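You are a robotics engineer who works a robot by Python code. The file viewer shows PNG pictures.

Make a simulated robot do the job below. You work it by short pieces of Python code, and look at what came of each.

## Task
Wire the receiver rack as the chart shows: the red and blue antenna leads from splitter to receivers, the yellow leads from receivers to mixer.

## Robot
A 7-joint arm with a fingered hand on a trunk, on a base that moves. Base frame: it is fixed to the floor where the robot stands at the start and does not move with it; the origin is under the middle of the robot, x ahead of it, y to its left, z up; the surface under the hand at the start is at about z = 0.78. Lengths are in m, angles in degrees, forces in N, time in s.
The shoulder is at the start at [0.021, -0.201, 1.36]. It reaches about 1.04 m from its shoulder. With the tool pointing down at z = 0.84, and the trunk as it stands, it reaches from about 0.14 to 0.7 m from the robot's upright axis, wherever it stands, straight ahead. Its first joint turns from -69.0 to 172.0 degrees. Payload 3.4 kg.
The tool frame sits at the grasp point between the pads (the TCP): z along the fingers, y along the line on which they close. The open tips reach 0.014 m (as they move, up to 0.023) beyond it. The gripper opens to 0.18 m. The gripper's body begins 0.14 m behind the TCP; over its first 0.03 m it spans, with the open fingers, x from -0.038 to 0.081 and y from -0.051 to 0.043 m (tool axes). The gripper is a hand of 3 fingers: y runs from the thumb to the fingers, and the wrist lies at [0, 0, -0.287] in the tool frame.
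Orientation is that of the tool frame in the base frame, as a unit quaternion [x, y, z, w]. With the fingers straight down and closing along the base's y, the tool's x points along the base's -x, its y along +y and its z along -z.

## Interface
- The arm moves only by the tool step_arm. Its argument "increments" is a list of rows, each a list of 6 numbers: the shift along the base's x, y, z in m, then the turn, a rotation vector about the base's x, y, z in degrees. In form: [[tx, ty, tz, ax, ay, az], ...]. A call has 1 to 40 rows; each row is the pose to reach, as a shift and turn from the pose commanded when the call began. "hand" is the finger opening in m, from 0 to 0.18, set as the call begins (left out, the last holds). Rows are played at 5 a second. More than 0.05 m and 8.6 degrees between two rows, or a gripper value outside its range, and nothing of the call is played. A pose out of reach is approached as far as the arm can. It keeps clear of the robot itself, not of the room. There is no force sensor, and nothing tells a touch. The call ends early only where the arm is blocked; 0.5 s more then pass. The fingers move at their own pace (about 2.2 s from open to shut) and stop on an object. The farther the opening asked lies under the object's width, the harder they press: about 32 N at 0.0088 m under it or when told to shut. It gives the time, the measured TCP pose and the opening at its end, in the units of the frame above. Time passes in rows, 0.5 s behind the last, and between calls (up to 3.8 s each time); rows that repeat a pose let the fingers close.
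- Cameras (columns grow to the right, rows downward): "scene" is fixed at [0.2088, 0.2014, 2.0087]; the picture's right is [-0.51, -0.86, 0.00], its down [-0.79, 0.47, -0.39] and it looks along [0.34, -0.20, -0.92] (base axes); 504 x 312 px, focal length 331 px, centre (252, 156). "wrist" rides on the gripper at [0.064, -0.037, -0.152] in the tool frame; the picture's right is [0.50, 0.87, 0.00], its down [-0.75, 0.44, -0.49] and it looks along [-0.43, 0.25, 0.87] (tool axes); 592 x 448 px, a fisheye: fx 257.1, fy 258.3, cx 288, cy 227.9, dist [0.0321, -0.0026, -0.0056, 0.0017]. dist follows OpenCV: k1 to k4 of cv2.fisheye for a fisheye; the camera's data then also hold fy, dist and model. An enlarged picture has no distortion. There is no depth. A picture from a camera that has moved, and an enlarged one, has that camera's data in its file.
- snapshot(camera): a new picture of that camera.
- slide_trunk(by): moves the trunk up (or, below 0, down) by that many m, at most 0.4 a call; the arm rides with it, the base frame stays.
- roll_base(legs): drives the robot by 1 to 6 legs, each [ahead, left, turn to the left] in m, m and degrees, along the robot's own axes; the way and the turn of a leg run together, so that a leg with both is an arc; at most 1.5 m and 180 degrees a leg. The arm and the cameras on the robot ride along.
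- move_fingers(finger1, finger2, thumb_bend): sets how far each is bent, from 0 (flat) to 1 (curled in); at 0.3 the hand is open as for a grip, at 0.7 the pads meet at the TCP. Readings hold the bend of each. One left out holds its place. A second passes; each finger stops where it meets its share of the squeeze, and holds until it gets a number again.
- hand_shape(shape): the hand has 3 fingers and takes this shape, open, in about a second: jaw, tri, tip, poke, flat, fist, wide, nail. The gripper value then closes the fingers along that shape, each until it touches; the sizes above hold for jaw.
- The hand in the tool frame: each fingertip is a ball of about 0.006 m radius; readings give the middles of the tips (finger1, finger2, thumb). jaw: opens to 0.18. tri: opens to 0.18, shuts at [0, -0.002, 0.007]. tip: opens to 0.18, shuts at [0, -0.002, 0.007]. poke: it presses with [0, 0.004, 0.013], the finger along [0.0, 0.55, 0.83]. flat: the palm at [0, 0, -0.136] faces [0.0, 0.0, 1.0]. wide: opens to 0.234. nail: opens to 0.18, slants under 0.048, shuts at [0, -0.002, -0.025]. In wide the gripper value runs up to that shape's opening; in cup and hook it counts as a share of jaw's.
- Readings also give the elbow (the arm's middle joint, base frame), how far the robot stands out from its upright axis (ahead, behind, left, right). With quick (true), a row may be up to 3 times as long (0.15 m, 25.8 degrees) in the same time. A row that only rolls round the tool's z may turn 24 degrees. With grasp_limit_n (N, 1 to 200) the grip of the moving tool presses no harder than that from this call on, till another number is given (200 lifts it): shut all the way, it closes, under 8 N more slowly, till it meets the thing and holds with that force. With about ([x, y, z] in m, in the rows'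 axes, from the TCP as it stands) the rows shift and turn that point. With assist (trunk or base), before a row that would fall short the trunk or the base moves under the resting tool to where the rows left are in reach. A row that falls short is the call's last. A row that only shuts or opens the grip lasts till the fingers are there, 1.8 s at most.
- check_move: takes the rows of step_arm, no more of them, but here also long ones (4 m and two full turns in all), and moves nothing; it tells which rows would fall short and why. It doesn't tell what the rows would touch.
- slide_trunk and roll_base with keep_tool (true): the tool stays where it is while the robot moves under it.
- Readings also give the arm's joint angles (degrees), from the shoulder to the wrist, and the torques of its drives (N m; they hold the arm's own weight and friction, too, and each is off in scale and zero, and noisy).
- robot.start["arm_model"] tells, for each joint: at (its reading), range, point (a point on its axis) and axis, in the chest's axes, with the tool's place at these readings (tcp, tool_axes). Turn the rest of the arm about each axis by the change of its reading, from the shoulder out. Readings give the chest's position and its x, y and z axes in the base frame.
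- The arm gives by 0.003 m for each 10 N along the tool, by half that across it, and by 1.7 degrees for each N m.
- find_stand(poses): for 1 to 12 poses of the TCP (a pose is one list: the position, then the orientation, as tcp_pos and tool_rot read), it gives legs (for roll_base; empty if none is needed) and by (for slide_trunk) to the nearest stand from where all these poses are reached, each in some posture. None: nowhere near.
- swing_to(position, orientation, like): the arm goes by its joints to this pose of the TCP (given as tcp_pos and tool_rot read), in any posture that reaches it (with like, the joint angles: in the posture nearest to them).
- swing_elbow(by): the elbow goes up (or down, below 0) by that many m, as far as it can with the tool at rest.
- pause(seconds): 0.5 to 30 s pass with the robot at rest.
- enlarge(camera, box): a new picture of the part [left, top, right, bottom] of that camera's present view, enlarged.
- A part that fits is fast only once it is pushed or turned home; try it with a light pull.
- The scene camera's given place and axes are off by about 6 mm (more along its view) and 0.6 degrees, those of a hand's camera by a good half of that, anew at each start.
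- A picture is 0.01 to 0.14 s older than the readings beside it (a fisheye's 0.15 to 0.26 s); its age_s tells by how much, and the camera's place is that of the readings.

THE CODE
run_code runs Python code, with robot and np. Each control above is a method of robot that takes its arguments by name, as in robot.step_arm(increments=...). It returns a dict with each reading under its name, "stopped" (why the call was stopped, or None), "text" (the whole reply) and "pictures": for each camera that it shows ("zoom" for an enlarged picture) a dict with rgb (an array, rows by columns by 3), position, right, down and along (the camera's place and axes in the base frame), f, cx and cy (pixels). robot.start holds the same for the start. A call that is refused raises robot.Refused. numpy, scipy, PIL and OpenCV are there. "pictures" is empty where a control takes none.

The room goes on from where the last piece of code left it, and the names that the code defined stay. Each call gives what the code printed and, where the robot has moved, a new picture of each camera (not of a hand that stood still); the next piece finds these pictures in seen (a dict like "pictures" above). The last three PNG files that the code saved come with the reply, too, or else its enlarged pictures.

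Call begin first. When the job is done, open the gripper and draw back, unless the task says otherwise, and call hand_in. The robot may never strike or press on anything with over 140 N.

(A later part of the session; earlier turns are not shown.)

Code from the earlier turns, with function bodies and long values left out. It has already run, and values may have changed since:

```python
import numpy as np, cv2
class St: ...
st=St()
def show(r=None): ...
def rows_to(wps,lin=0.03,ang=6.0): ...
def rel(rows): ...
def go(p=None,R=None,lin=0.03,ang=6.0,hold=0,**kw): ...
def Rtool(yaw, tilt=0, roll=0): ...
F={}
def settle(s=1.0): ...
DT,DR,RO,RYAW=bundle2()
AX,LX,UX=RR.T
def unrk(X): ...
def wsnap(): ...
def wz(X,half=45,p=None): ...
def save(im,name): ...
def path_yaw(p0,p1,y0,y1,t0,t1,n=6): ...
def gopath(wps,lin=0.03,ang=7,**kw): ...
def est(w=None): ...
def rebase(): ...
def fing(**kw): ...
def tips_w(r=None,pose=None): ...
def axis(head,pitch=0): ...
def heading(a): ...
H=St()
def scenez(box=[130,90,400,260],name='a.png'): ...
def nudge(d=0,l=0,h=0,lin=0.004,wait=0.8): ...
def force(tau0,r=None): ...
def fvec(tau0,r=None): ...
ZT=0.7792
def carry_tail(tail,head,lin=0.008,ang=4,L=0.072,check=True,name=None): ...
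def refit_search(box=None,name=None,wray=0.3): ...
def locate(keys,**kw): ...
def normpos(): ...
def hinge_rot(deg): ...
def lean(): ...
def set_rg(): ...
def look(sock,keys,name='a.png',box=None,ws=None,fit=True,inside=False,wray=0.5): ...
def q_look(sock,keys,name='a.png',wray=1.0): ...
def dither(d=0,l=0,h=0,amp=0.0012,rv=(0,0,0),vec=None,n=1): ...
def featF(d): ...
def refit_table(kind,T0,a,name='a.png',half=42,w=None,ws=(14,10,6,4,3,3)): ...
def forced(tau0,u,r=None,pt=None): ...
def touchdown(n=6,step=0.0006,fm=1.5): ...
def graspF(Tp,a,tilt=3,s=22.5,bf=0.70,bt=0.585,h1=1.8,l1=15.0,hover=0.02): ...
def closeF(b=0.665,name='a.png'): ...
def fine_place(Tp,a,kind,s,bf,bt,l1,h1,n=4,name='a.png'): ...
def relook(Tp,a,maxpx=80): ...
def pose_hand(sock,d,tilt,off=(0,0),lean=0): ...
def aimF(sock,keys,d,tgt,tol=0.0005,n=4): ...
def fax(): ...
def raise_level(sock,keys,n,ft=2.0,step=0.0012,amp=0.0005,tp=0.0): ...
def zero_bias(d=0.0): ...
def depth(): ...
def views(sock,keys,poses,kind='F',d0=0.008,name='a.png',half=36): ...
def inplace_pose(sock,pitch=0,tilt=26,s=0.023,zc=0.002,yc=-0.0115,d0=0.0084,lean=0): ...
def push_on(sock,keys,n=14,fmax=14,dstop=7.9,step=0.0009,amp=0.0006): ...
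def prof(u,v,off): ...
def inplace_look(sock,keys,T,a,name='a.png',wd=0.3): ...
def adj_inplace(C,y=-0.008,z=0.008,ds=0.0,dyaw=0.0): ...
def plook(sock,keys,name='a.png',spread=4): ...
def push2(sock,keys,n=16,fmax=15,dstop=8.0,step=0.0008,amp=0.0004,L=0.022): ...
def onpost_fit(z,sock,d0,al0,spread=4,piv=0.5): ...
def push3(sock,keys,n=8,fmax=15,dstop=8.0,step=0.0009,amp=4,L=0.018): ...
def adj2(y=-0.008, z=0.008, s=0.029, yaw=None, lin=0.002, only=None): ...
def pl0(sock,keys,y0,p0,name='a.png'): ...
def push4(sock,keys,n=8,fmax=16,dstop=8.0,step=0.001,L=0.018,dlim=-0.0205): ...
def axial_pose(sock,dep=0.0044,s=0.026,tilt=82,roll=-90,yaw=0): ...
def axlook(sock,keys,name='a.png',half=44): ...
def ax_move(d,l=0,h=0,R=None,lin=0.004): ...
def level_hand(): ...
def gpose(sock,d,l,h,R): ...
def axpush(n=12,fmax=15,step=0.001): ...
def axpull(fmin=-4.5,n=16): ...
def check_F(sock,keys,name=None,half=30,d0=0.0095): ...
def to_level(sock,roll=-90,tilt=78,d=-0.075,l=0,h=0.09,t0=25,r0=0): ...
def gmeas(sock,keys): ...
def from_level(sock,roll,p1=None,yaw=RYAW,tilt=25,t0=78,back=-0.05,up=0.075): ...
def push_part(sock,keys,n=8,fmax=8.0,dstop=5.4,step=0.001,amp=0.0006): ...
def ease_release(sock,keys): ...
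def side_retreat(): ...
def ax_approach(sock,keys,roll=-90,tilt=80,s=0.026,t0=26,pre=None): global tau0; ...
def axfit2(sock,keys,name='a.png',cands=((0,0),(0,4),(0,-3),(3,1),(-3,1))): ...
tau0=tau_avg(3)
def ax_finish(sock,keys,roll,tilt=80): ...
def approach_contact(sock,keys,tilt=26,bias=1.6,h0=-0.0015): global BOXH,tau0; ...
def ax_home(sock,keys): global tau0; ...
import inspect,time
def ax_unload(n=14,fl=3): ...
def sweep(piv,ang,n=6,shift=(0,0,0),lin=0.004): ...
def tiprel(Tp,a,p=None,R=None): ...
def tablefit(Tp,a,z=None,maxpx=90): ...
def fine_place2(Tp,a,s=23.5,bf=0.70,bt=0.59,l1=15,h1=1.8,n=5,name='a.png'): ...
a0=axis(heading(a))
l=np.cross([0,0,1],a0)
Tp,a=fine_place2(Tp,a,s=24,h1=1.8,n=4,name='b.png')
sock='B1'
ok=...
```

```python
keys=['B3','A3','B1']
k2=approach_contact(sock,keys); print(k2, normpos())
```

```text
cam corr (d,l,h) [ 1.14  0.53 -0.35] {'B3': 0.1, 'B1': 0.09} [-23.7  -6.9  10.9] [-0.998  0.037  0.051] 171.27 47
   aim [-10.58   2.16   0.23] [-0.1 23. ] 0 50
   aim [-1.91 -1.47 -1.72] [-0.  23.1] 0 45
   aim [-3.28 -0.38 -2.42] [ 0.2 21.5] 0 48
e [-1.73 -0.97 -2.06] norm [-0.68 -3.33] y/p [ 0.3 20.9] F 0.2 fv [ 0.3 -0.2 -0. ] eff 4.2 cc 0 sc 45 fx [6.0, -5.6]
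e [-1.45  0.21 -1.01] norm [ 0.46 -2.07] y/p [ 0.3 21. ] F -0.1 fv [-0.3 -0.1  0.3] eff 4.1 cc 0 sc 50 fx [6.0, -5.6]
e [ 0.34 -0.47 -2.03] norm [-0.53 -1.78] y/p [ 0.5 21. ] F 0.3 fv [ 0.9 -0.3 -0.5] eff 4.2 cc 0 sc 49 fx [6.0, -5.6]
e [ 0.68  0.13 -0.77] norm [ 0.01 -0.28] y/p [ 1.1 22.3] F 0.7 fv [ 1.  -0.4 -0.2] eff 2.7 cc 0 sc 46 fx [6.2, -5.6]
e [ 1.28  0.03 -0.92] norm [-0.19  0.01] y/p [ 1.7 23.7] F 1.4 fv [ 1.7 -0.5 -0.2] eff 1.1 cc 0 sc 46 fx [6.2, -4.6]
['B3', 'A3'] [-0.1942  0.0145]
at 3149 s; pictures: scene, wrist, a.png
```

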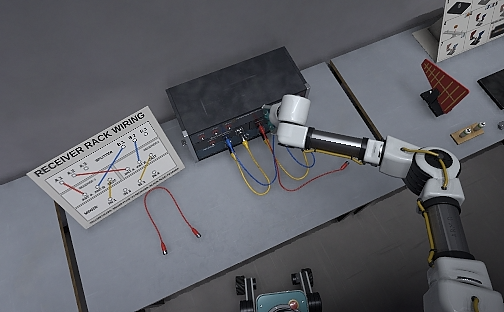

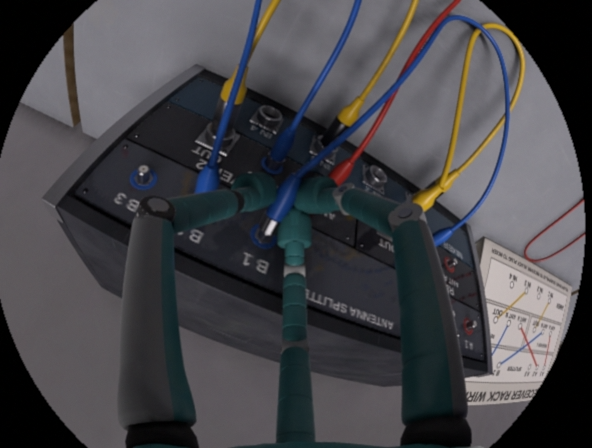

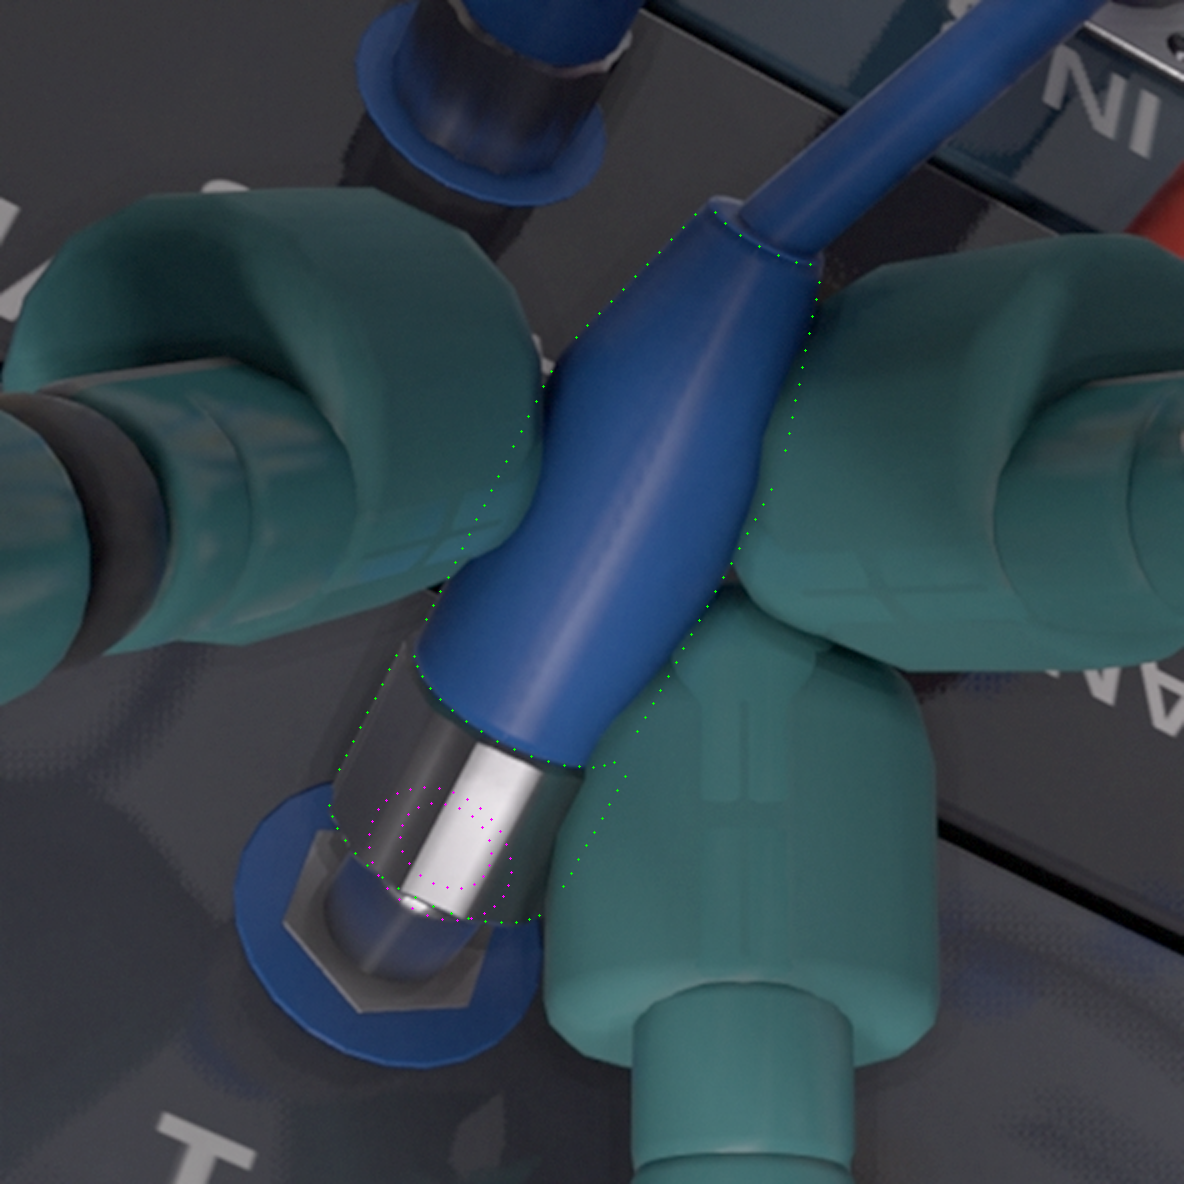

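```python
print(H.loc,H.ccok)
for ks in (['B3'],['B3','A1'],['B3','R1A']):
    t=time.time(); cc=locate(ks); print(ks,H.loc,H.ccok,round(time.time()-t,1))
```

```text
  cam corr (d,l,h) [1.35 0.46 1.53] {'B3': 0.03}
 False
  cam corr (d,l,h) [1.35 0.46 1.53] {'B3': 0.03}
['B3']   cam corr (d,l,h) [1.35 0.46 1.53] {'B3': 0.03}
 False 5.6
  cam corr (d,l,h) [1.35 0.46 1.53] {'B3': 0.03}
['B3', 'A1']   cam corr (d,l,h) [1.35 0.46 1.53] {'B3': 0.03}
 False 8.2
  cam corr (d,l,h) [1.35 0.46 1.53] {'B3': 0.03}
['B3', 'R1A']   cam corr (d,l,h) [1.35 0.46 1.53] {'B3': 0.03}
 False 7.9
at 3149 s; pictures: 10771_zoom.png, 10773_zoom.png, 10774_zoom.png
```

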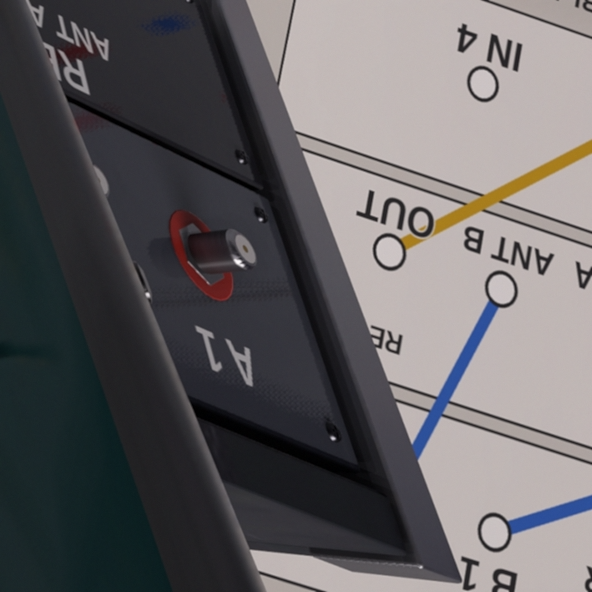

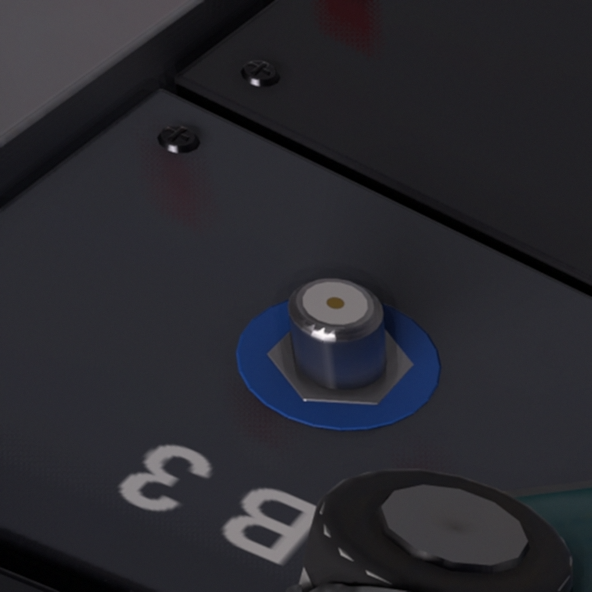

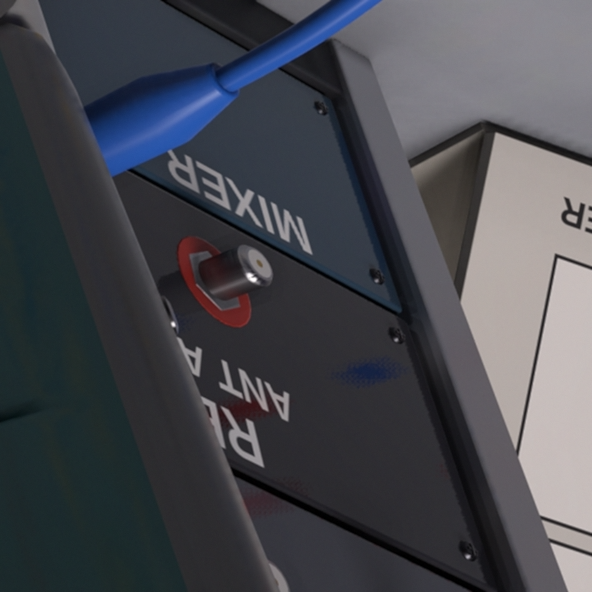

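```python
k2=['B3']
print(raise_level(sock,k2,12,ft=2.3,step=0.0016))
```

```text
e [ 1.64 -0.03 -0.2 ] norm [-0.31  1.  ] y/p [ 0.7 22.1] F 2.3 fv [ 2.1 -0.2  0.3] eff 3.0 cc 0 sc 44 fx [6.2, -4.6]
e [ 1.94 -0.07 -0.3 ] norm [-0.4   1.13] y/p [ 0.6 18.9] F 3.2 fv [2.2 0.2 1.2] eff 6.4 cc 0 sc 46 fx [6.9, -4.6]
e [ 2.27  0.12 -0.39] norm [-0.27  1.32] y/p [ 0.1 14.5] F 3.3 fv [2.2 0.3 1.2] eff 11.0 cc 0 sc 47 fx [6.9, -4.6]
e [1.65 0.44 0.28] norm [0.17 1.54] y/p [ 0.1 10.2] F 3.6 fv [2.  0.4 1.8] eff 15.4 cc 0 sc 44 fx [6.9, -4.6]
e [2.01 0.09 0.06] norm [-0.25  1.6 ] y/p [0.1 8.3] F 2.9 fv [1.2 0.5 2. ] eff 17.3 cc 0 sc 40 fx [6.9, -5.3]
e [ 2.68 -0.31 -0.42] norm [-0.76  1.67] y/p [0.6 5.9] F 2.6 fv [1.5 0.4 1.3] eff 19.7 cc 0 sc 39 fx [6.9, -5.3]
e [ 2.69 -0.18 -0.39] norm [-0.63  1.75] y/p [0.9 2.4] F 2.3 fv [1.4 0.1 1.2] eff 23.1 cc 0 sc 38 fx [6.9, -4.2]
e [ 2.34 -0.09  0.01] norm [-0.48  1.88] y/p [-0.2  0.2] F 2.2 fv [ 1.9 -0.4  0.5] eff 25.5 cc 0 sc 34 fx [6.9, -4.2]
2
at 3163 s; pictures: scene, wrist, a.png
```

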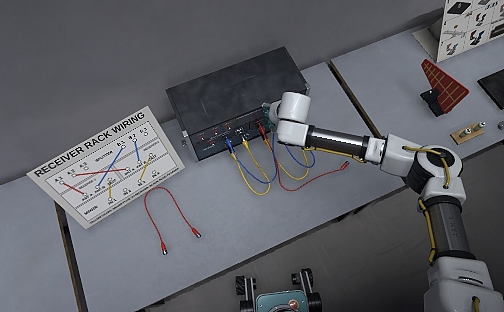

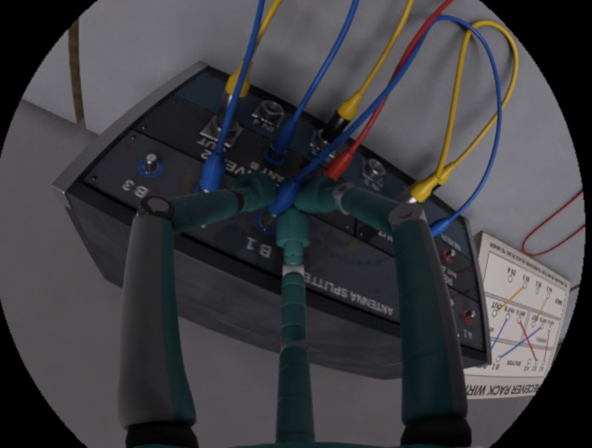

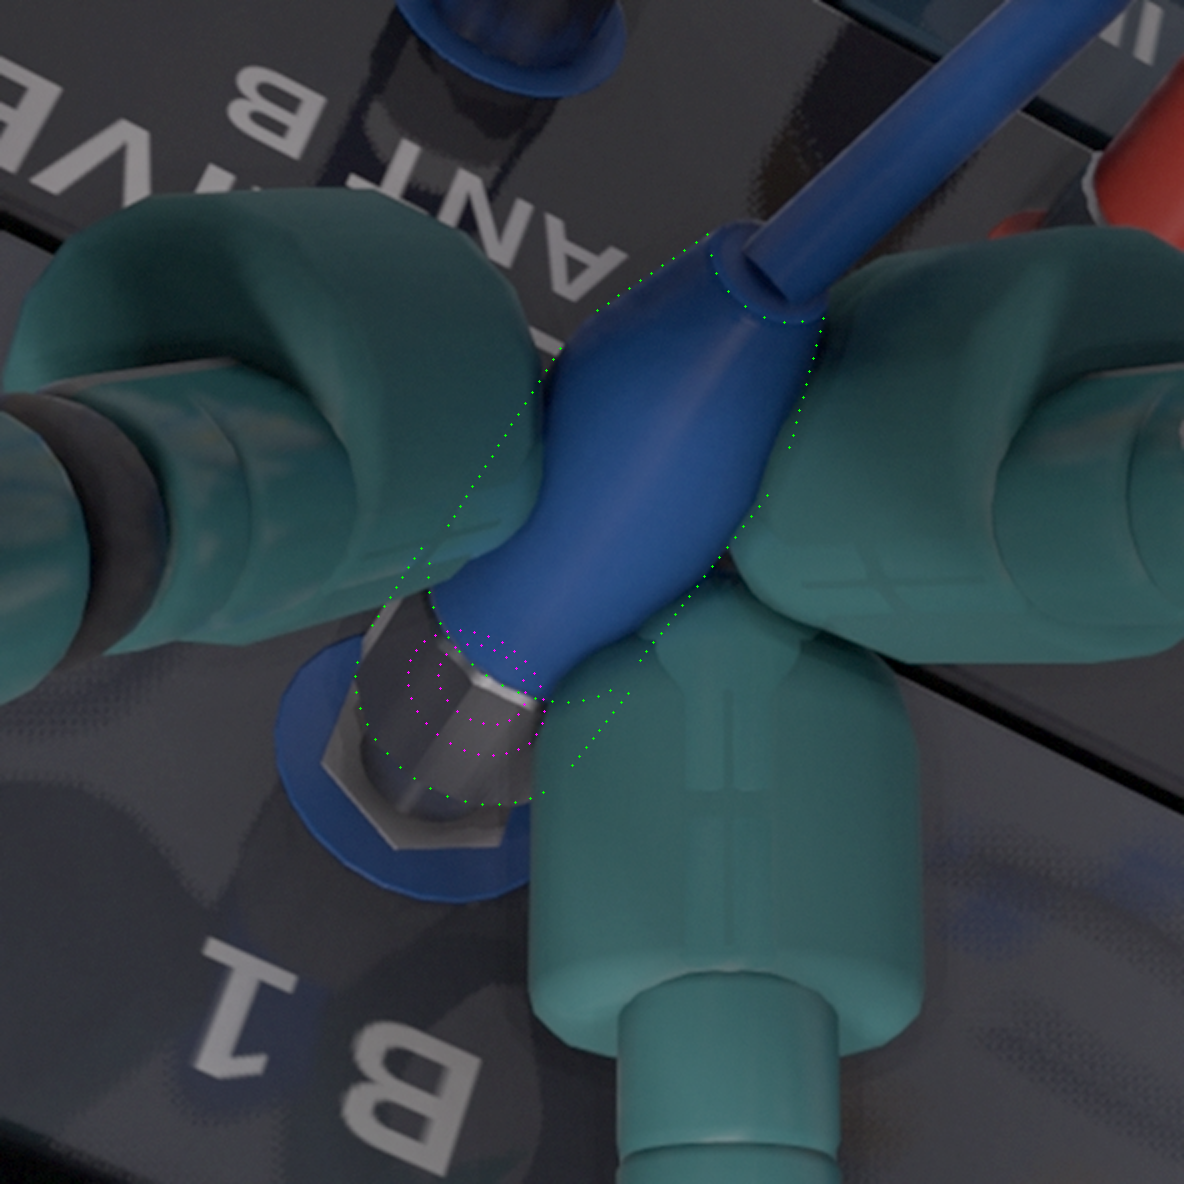

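```python
print(push_part(sock,k2,dstop=4.9))
```

```text
e [ 3.3  -0.35 -0.48] norm [-0.89  2.17] y/p [-0.3 -0.1] F 3.3 fv [2.2 0.4 1.3] eff 25.8 cc 0 sc 36 fx [8.1, -4.2]
      depth 2.71 s 22.5 tcp d -25.3
e [ 3.16 -0.02 -0.34] norm [-0.54  2.22] y/p [ 0.1 -0. ] F 4.4 fv [ 4.5 -0.1 -0. ] eff 25.5 cc 0 sc 36 fx [8.1, -4.2]
      depth 2.75 s 22.2 tcp d -24.2
e [3.43 0.12 0.2 ] norm [-0.47  2.99] y/p [ 1.5 -0.3] F 5.2 fv [4.8 0.1 0.5] eff 25.7 cc 0 sc 36 fx [8.1, -3.5]
      depth 3.67 s 21.8 tcp d -23.4
e [3.75 0.27 0.14] norm [-0.37  3.2 ] y/p [ 1.2 -0.6] F 5.5 fv [5.2 0.1 0.4] eff 26.0 cc 0 sc 33 fx [8.1, -3.5]
      depth 3.92 s 21.7 tcp d -23.0
e [3.72 0.31 0.25] norm [-0.32  3.29] y/p [ 0.9 -0.2] F 5.6 fv [4.9 0.1 0.9] eff 25.5 cc 0 sc 37 fx [9.2, -3.5]
      depth 4.02 s 21.6 tcp d -22.9
e [ 4.35  0.24 -0.27] norm [-0.48  3.31] y/p [0.9 0.3] F 7.0 fv [ 7.9 -0.1 -1.1] eff 25.1 cc 0 sc 35 fx [9.2, -3.5]
      depth 4.02 s 21.1 tcp d -22.4
e [ 4.87  0.33 -0.27] norm [-0.48  3.75] y/p [0.7 0.7] F 7.5 fv [ 8.1  0.2 -0.8] eff 24.7 cc 0 sc 36 fx [9.2, -1.5]
      depth 4.55 s 20.8 tcp d -21.7
-1
at 3176 s; pictures: scene, wrist, a.png
```

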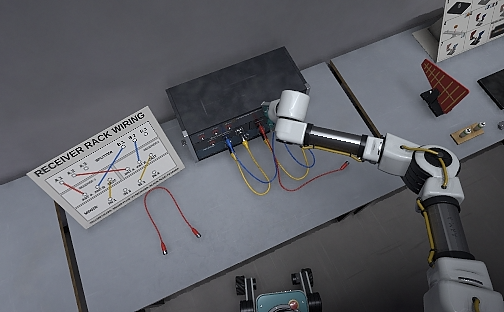

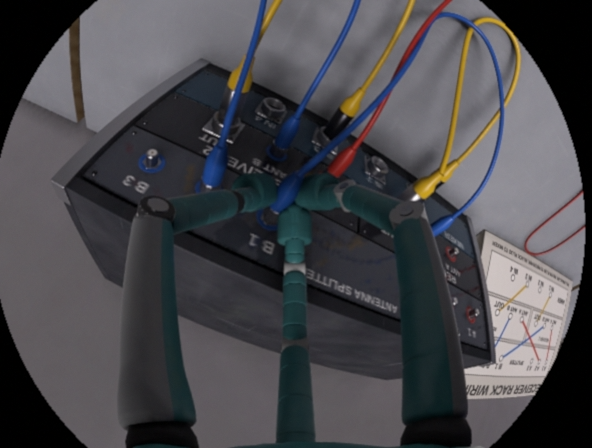

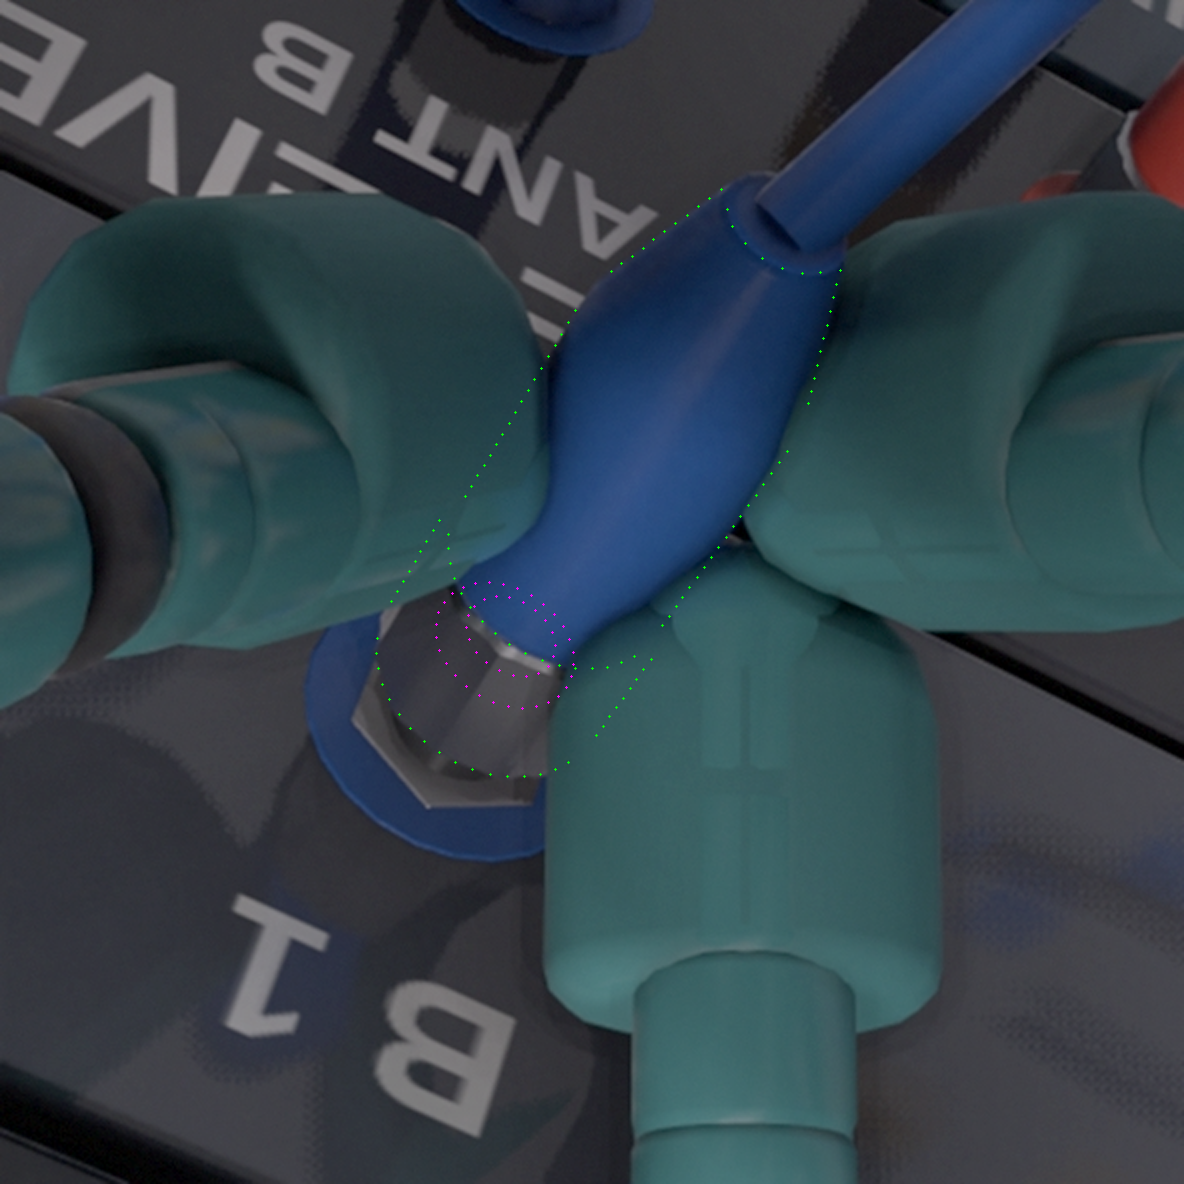

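```python
print(ease_release(sock,k2))
```

```text
eased 1.1 -22.30132354701575
bend [0.68, 0.69, 0.61] gap 0.019 tips [[9.9, 6.6, 8.1], [-7.1, 4.5, 7.1], [-0.1, -27.2, 6.2]]
e [4.59 0.4  0.2 ] dep 4.83 y/p [-1.1  1.8] yz [-11.8  15.5] s 25.9 sc 72 cc 1 F -0.2 [-0.2 -0.   0. ] tips [  9.9   6.6  -7.4   4.2  -0.1 -27.2] tcp d -25.6
(array([0.0046, 0.0004, 0.0002]), array([-1.093,  1.769]))
at 3183 s; pictures: scene, wrist, a.png
```

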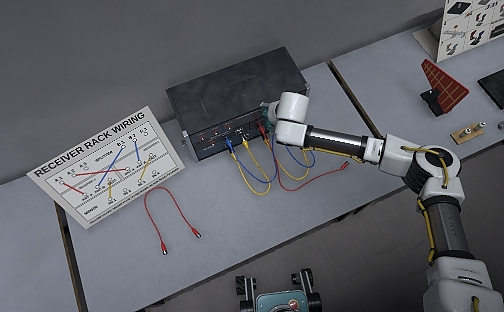

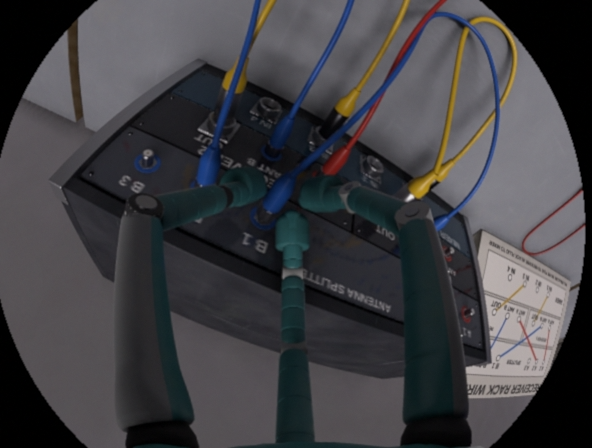

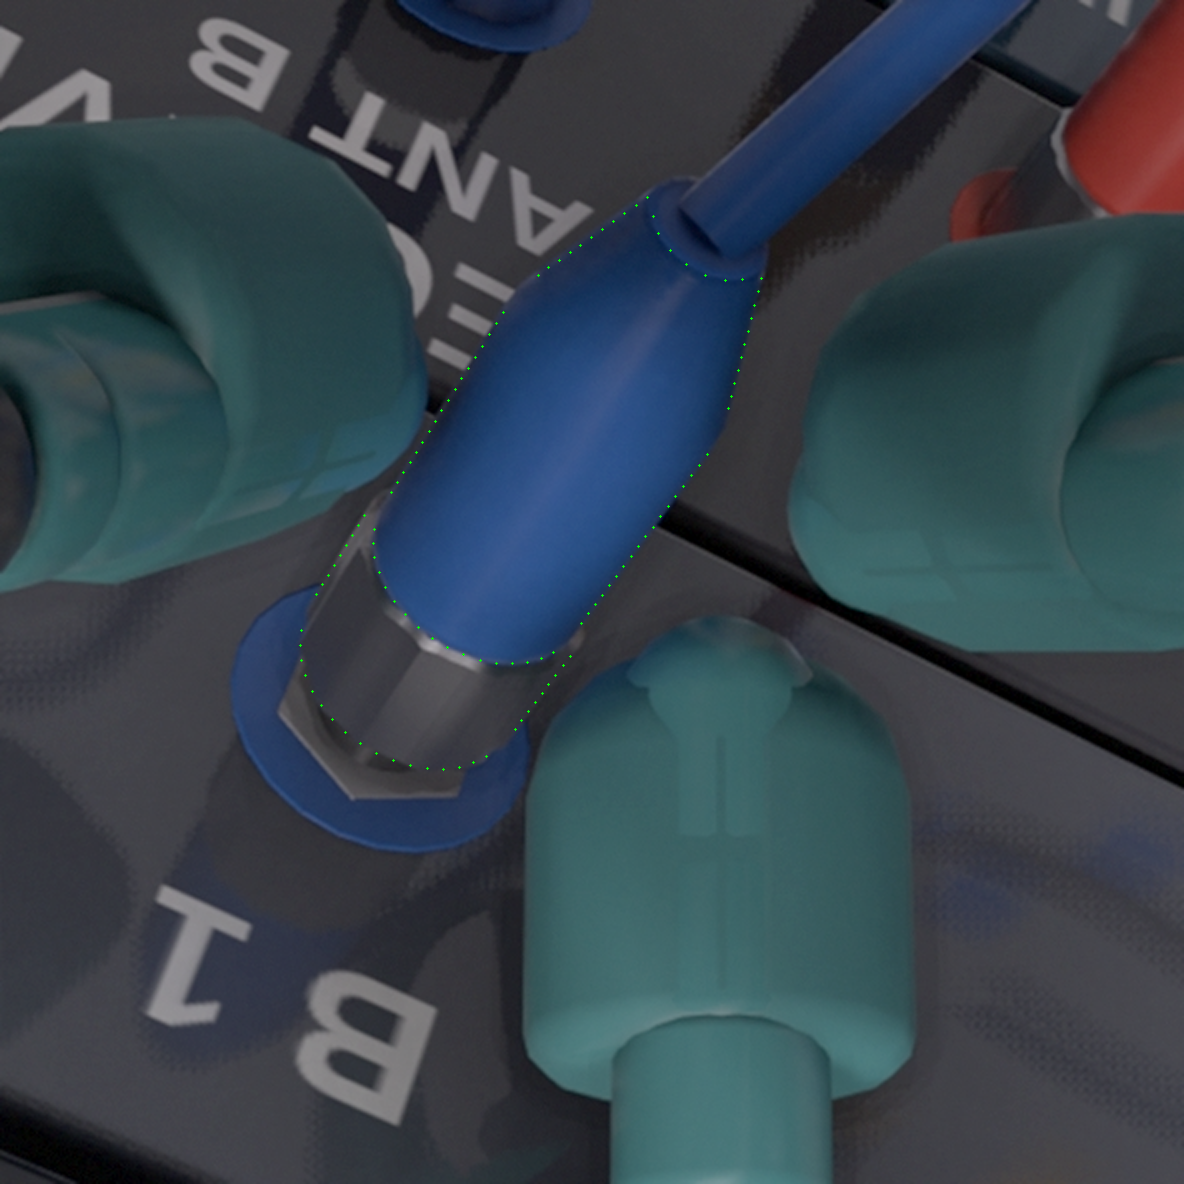

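```python
side_retreat(); keys=['B3','A3']
ax_approach(sock,keys,roll=-64)
```

```text
t 3190.5 pos [ 0.6195 -0.155   1.0366] dp [ 0.1294  0.0792 -0.741 ] drot [-0.03  0.02  0.03] gap 0.019 stop None 
  q [58.8, 40.1, -107.0, 99.0, -44.1, -53.8, -34.0] tau [17.09, 1.46, 6.3, 4.93, -0.53, -0.42, 0.03]
bend [0.63, 0.63, 0.63] gap 0.0229 tips [[19.1, 11.2, 7.8], [-19.5, 11.2, 8.3], [0.3, -21.9, 7.2]]
g [-56.6  -0.3  29.6] (d,l,h) [-0.27  0.33 -1.03] {'B3': 0.02}
e [ 4.56 -0.16  0.21] y/p [-1.5  2.4] tips centre (d,l,h) [-51.9  -0.2  -1.1] s 56.4 sc 63 (d,l,h) [-0.46 -0.08 -0.75] {'B3': 0.17, 'A3': 0.18} F 0.0 [-0.  -0.1 -0.1]
e [ 4.46 -0.14  0.16] y/p [-1.5  2.1] tips centre (d,l,h) [-22.2   1.1  -0.8] s 26.7 sc 64 (d,l,h) [-0.27  1.   -1.21] {'B3': 0.04, 'A3': 0.02} F 2.2 [ 1.8 -0.2 -0.1]
at 3200 s; pictures: scene, wrist, a.png
```

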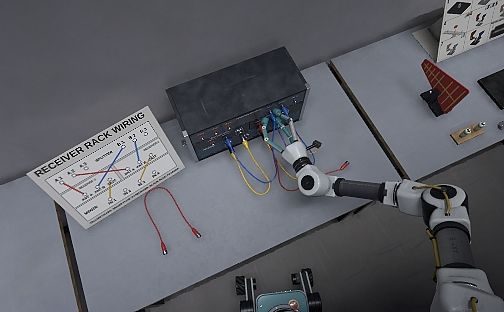

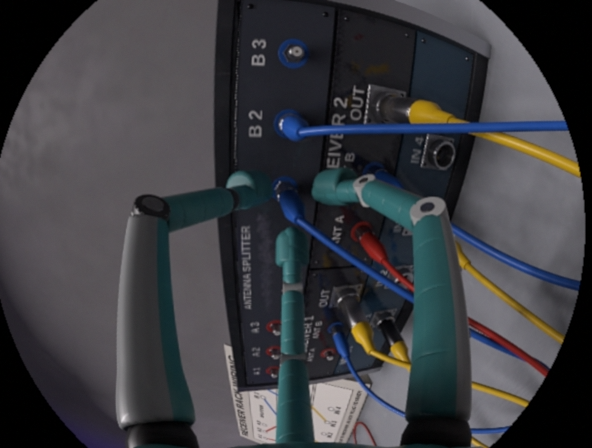

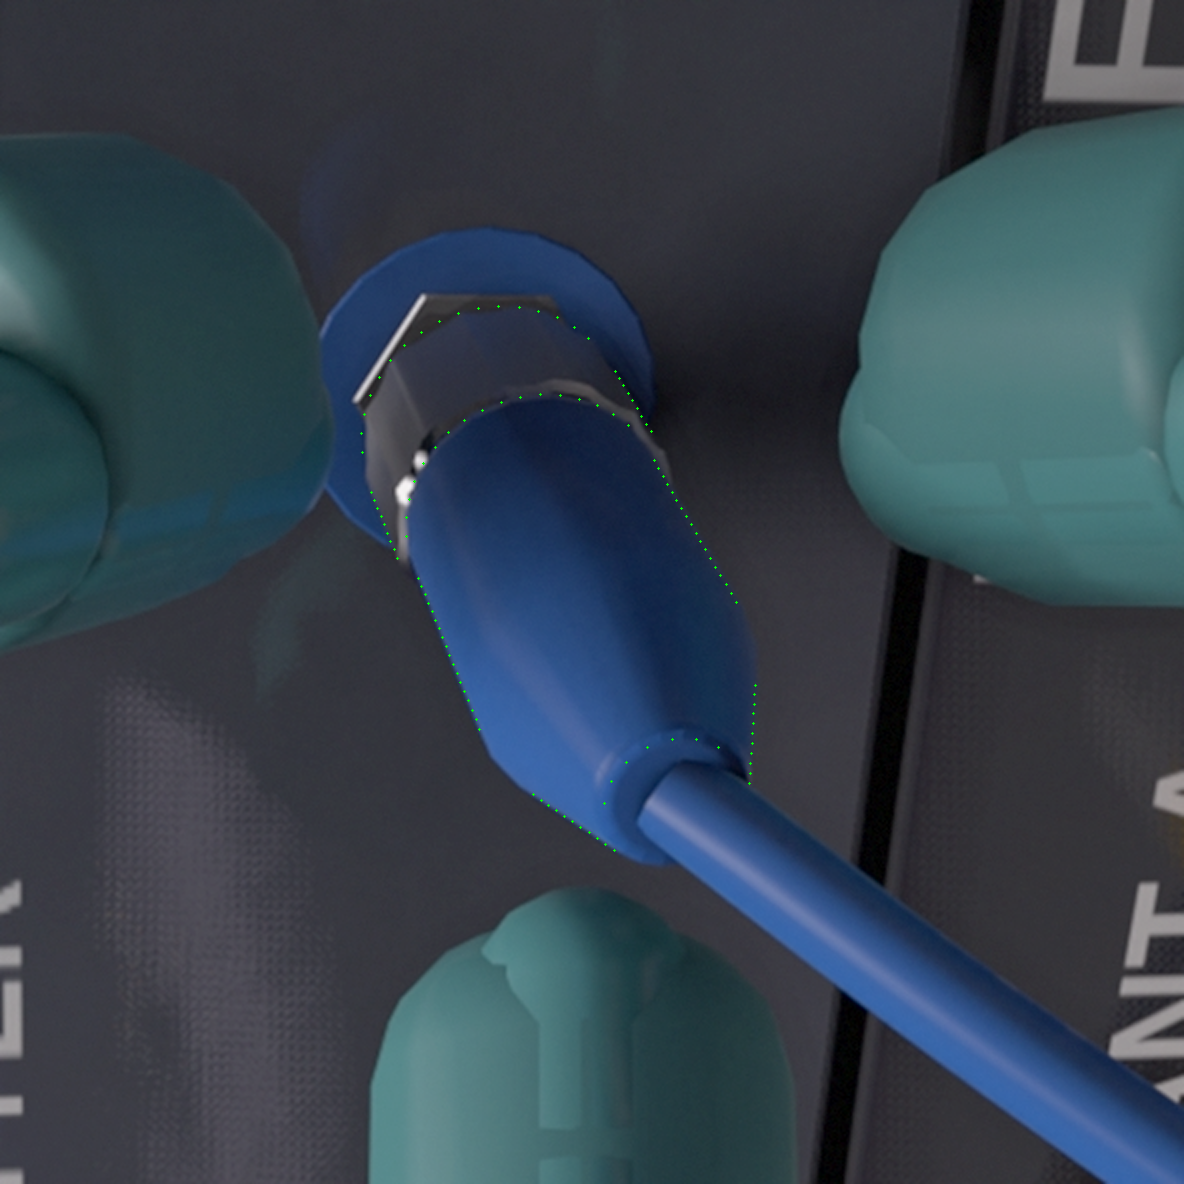

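```python
ax_home(sock,keys)
```

```text
bend [0.66, 0.66, 0.66] gap 0.012 tips [[13.4, 7.9, 8.1], [-14.0, 7.7, 7.9], [0.1, -15.0, 7.4]]
bend [0.68, 0.68, 0.69] gap 0.0043 tips [[9.3, 5.3, 7.7], [-9.1, 6.0, 8.0], [-0.6, -10.4, 7.6]]
e [ 4.46 -0.14  0.01] y/p [-2.   1.5] g [-22.6   0.8  -0.3] s 27.1 sc [31, 16, 27] F -1.5 [ 2.1  0.5 -1.5]
push g:F/fv -21.7:-0.9/3.1 -21.5:1.6/5.3 -21.5:3.7/6.6 -21.1:5.8/8.9 -21.6:5.8/8.6 -20.4:7.3/10.8 -20.0:8.1/11.3 -18.1:5.3/10.8 -16.6:5.0/10.7 -16.4:5.1/10.8 -16.3:6.2/13.2 -16.1:6.1/12.1 -15.7:8.7/15.8 [15.8  1.4 -2.1] [  9.5   6.9   7.7  -7.8   7.1   7.6   0.4 -10.    6.7]
e [ 9.06 -0.15  0.24] y/p [-2.6  3.6] g [-16.3   1.2  -0.1] s 25.4 sc [27, 25, 24] F 8.8 [15.8  1.4 -2.1]
at 3216 s; pictures: scene, wrist, a.png
```

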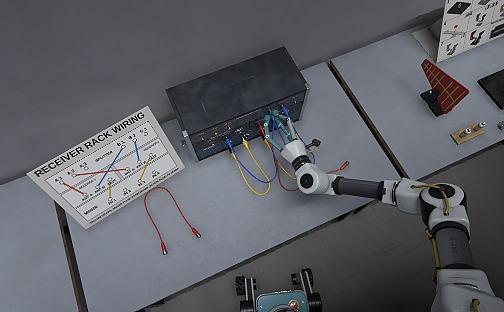

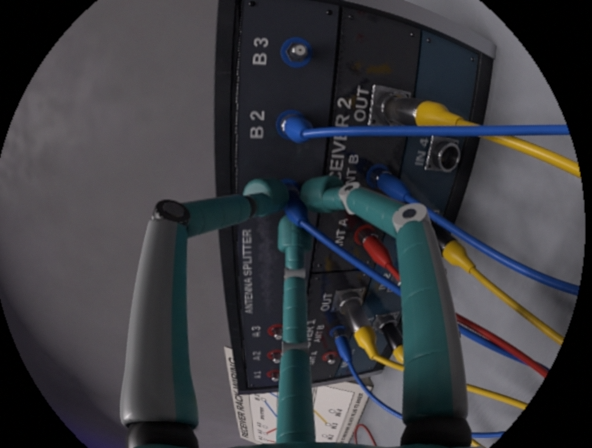

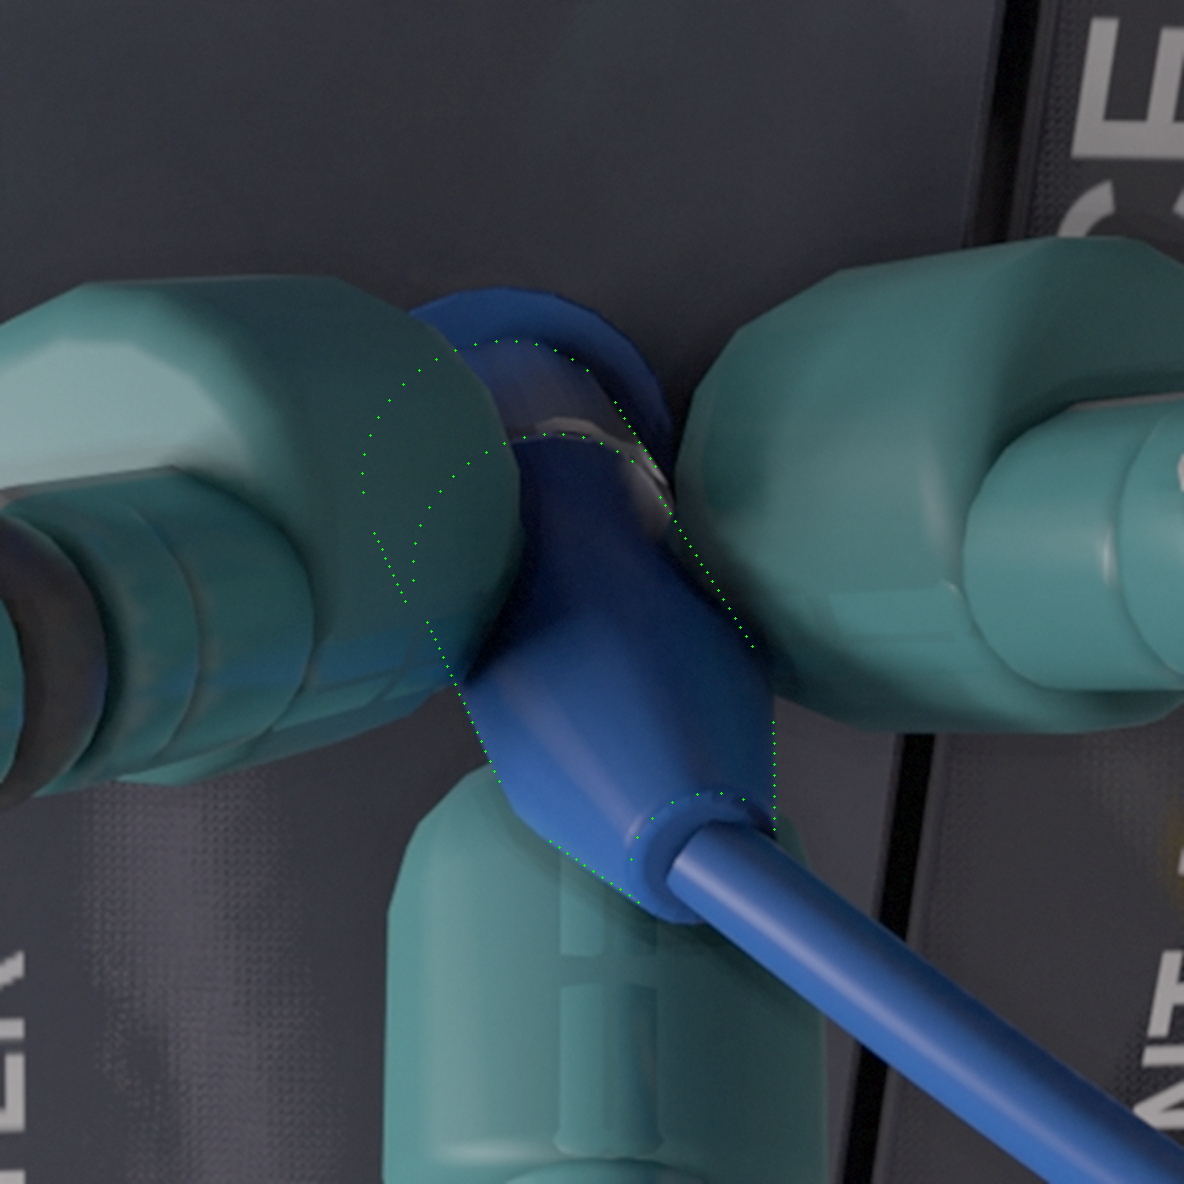

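```python
nudge(l=-0.0008,h=0.001,wait=0.5); axpush(n=4,fmax=19)
def ax_unload(n=14,fl=1.5):
    out=[]
    for i in range(n):
        f=min(force(tau0),fvec(tau0)[0])
        if f<fl: break
        nudge(d=-0.002 if f>8 else -0.001,wait=0.5); g=(unrk(est()[0]+est()[1].apply([0,0,0.0073]))-unrk(F[sock]))*1000
        out.append('%.1f:%.1f/%.1f'%(g[0],force(tau0),fvec(tau0)[0]))
    print('unload',' '.join(out))
ax_unload()
fing(finger1=0.63,finger2=0.63,thumb_bend=0.63); settle(0.5); H.e=np.array([0.0098,0,0]); H.al=np.array([1.,0,0]); axlook(sock,keys,'b.png')
from_level(sock,-64,p1=F[sock]-AX*0.09+UX*0.085,t0=80); fing(finger1=0.52,finger2=0.52,thumb_bend=0.50); settle(0.5)
save(check_F(sock,keys),'a.png')
```

```text
push g:F/fv -15.1:11.8/17.8 -14.9:12.1/19.0 -13.9:12.0/19.3 [19.3  0.7 -3.5] [  9.5   6.9   7.7  -7.8   7.1   7.6   0.4 -10.    6.7]
unload -14.2:8.5/17.2 -14.4:7.7/14.3 -14.6:6.8/12.0 -15.8:6.9/9.3 -14.8:5.6/7.1 -15.1:5.6/4.7 -15.1:6.0/5.2 -14.9:4.5/2.9 -16.3:1.1/1.5
bend [0.63, 0.63, 0.63] gap 0.0246 tips [[19.1, 11.2, 8.2], [-20.1, 11.3, 7.5], [-0.1, -23.2, 7.0]]
e [ 9.19 -0.21  0.16] y/p [-0.2  0.9] tips centre (d,l,h) [-16.2   0.3   0.5] s 25.4 sc 55 (d,l,h) [ 0.12 -0.7  -0.98] {'B3': 0.16, 'A3': 0.14} F -0.2 [-0.3 -0.   0. ]
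t 3237.8 pos [ 0.6114 -0.1517  1.0488] dp [-0.0763  0.8002  0.391 ] drot [0.03 0.08 0.07] gap 0.0237 stop None 
  q [78.4, 32.4, -91.9, 105.5, 56.5, -71.6, -30.1] tau [21.06, -0.4, 7.8, 1.94, -1.08, 0.13, 0.02]
bend [0.52, 0.52, 0.5] gap 0.0692 tips [[39.8, 22.6, 8.6], [-40.4, 23.7, 7.9], [0.3, -50.8, 6.8]]
B1 (d,l,h) [10.02  0.01  0.26] yaw/pitch [-1.1  2.7] 99 (d,l,h) [-0.7   1.04  0.32] {'A3': 0.02}
at 3239 s; pictures: scene, wrist, b.png, a.png
```

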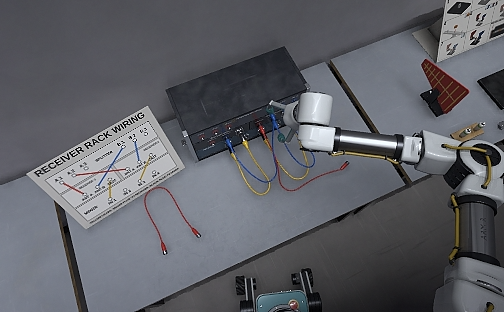

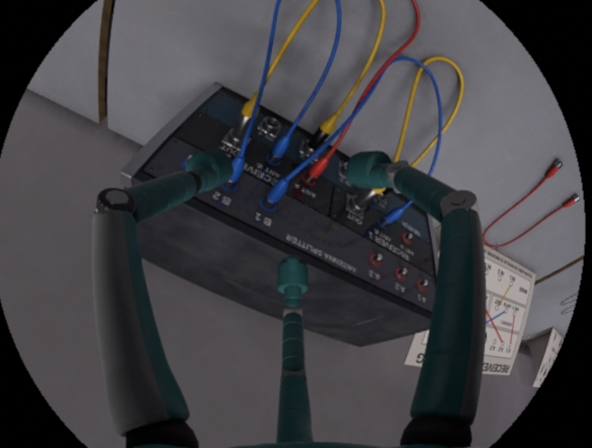

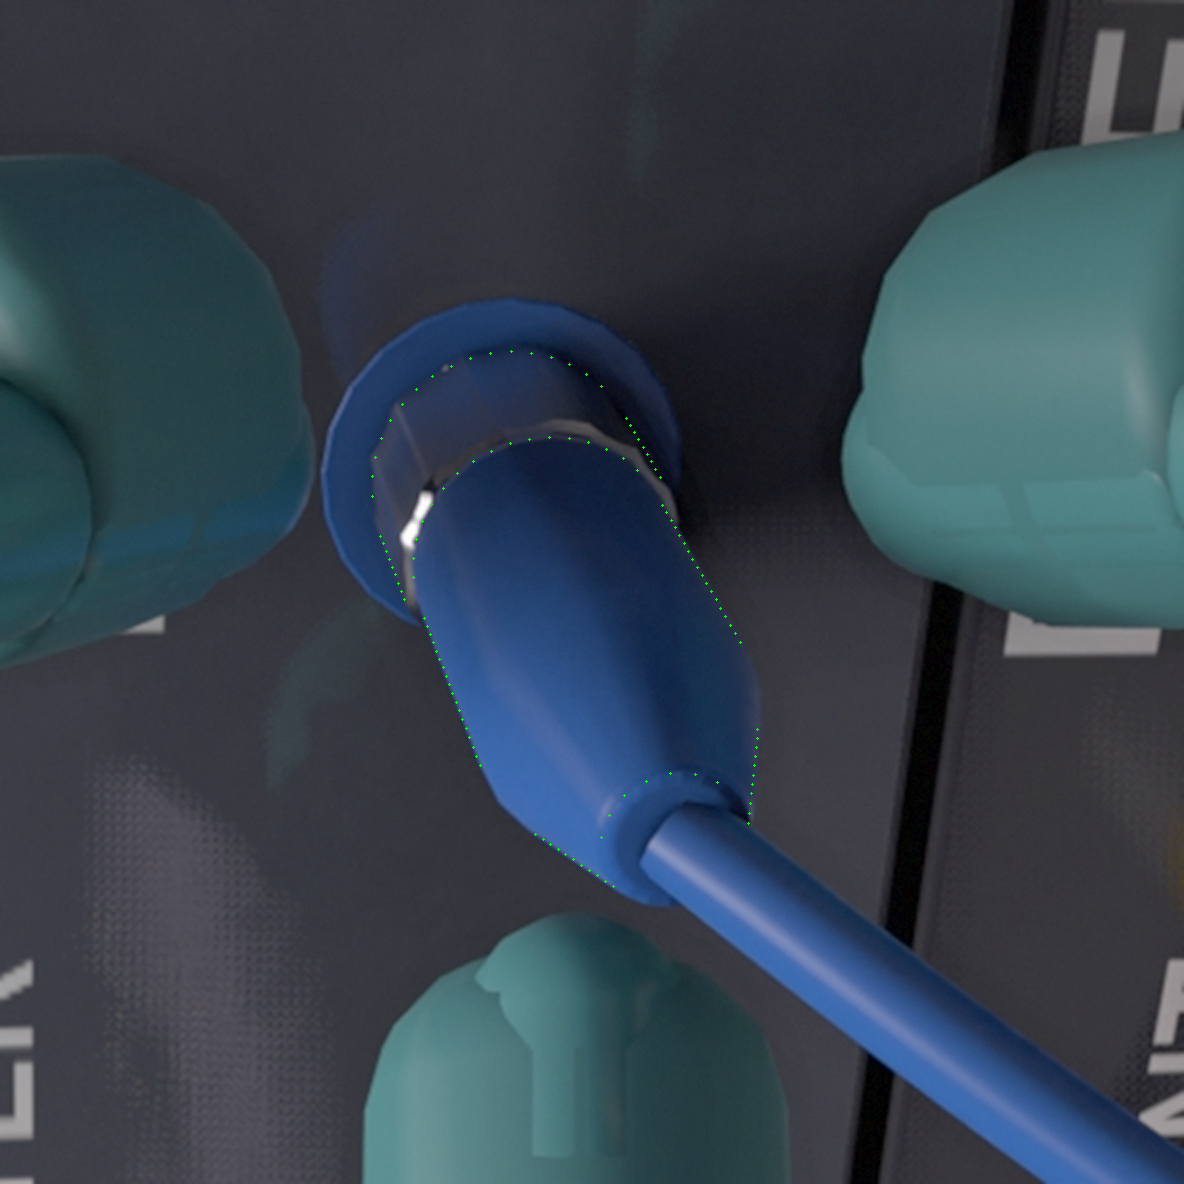

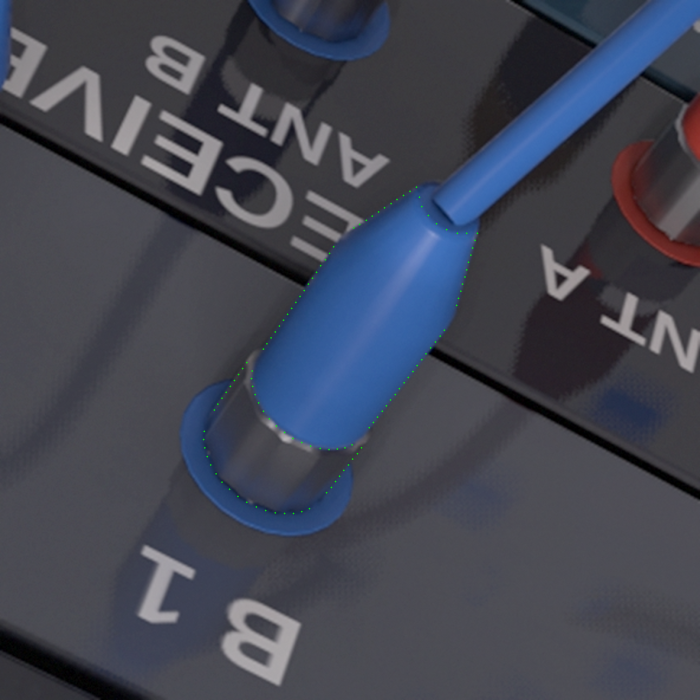

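```python
H.col='r'; H.rg=None; H.kind='F'; BOXH=[236,146,336,246]
wps=path_yaw(st.p,[0.50,0.0,1.05],RYAW,-30,25,10,n=3)+path_yaw([0.50,0.0,1.05],[0.49,0.25,0.98],-30,-166,10,3,n=8)+[(np.array([0.50,0.267,0.89]),Rtool(-166,3)),(np.array([0.50,0.267,0.795]),Rtool(-166,3))]
c=robot.check_move(increments=rel(rows_to(wps,0.1,20))); print(c['text']); print(st.r['robot x, y, heading'],st.r['trunk travel left (down, up)'],st.r['stands out'])
```

```text
every row is in reach
fingertips at the last pose, as now bent (base frame): [[0.543, 0.255, 0.784], [0.466, 0.234, 0.788], [0.487, 0.317, 0.787]]
[0.0195, 0.1547, -24.6] [-0.501, 0.041] [0.704, 0.281, 0.262, 0.45]
at 3239 s; pictures: scene, wrist
```

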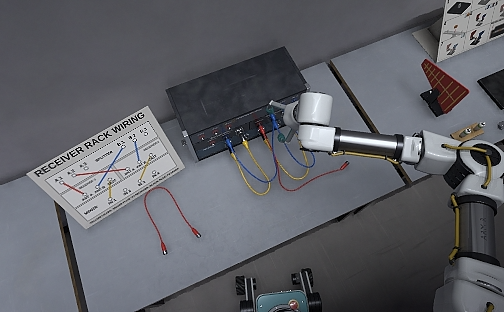

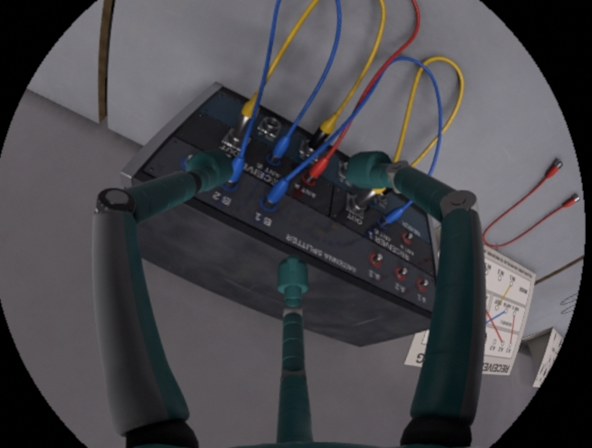

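```python
r=gopath(wps[:-1],lin=0.025,ang=7); settle(1); rebase(); show()
w=wsnap(); z=wz(np.array([0.50,0.267,ZT+0.007]),70,w); save(z['rgb'],'a.png')
```

```text
t 3248.9 pos [0.499  0.2676 0.8879] dp [-0.1519  0.2742 -0.298 ] drot [ 0.    0.12 -0.  ] gap 0.0692 stop None 
  q [58.4, -18.4, -93.8, 73.3, 61.8, -89.5, 144.2] tau [16.34, -6.95, 6.36, 5.23, -0.86, 0.02, 0.02]
at 3249 s; pictures: scene, wrist, a.png
```

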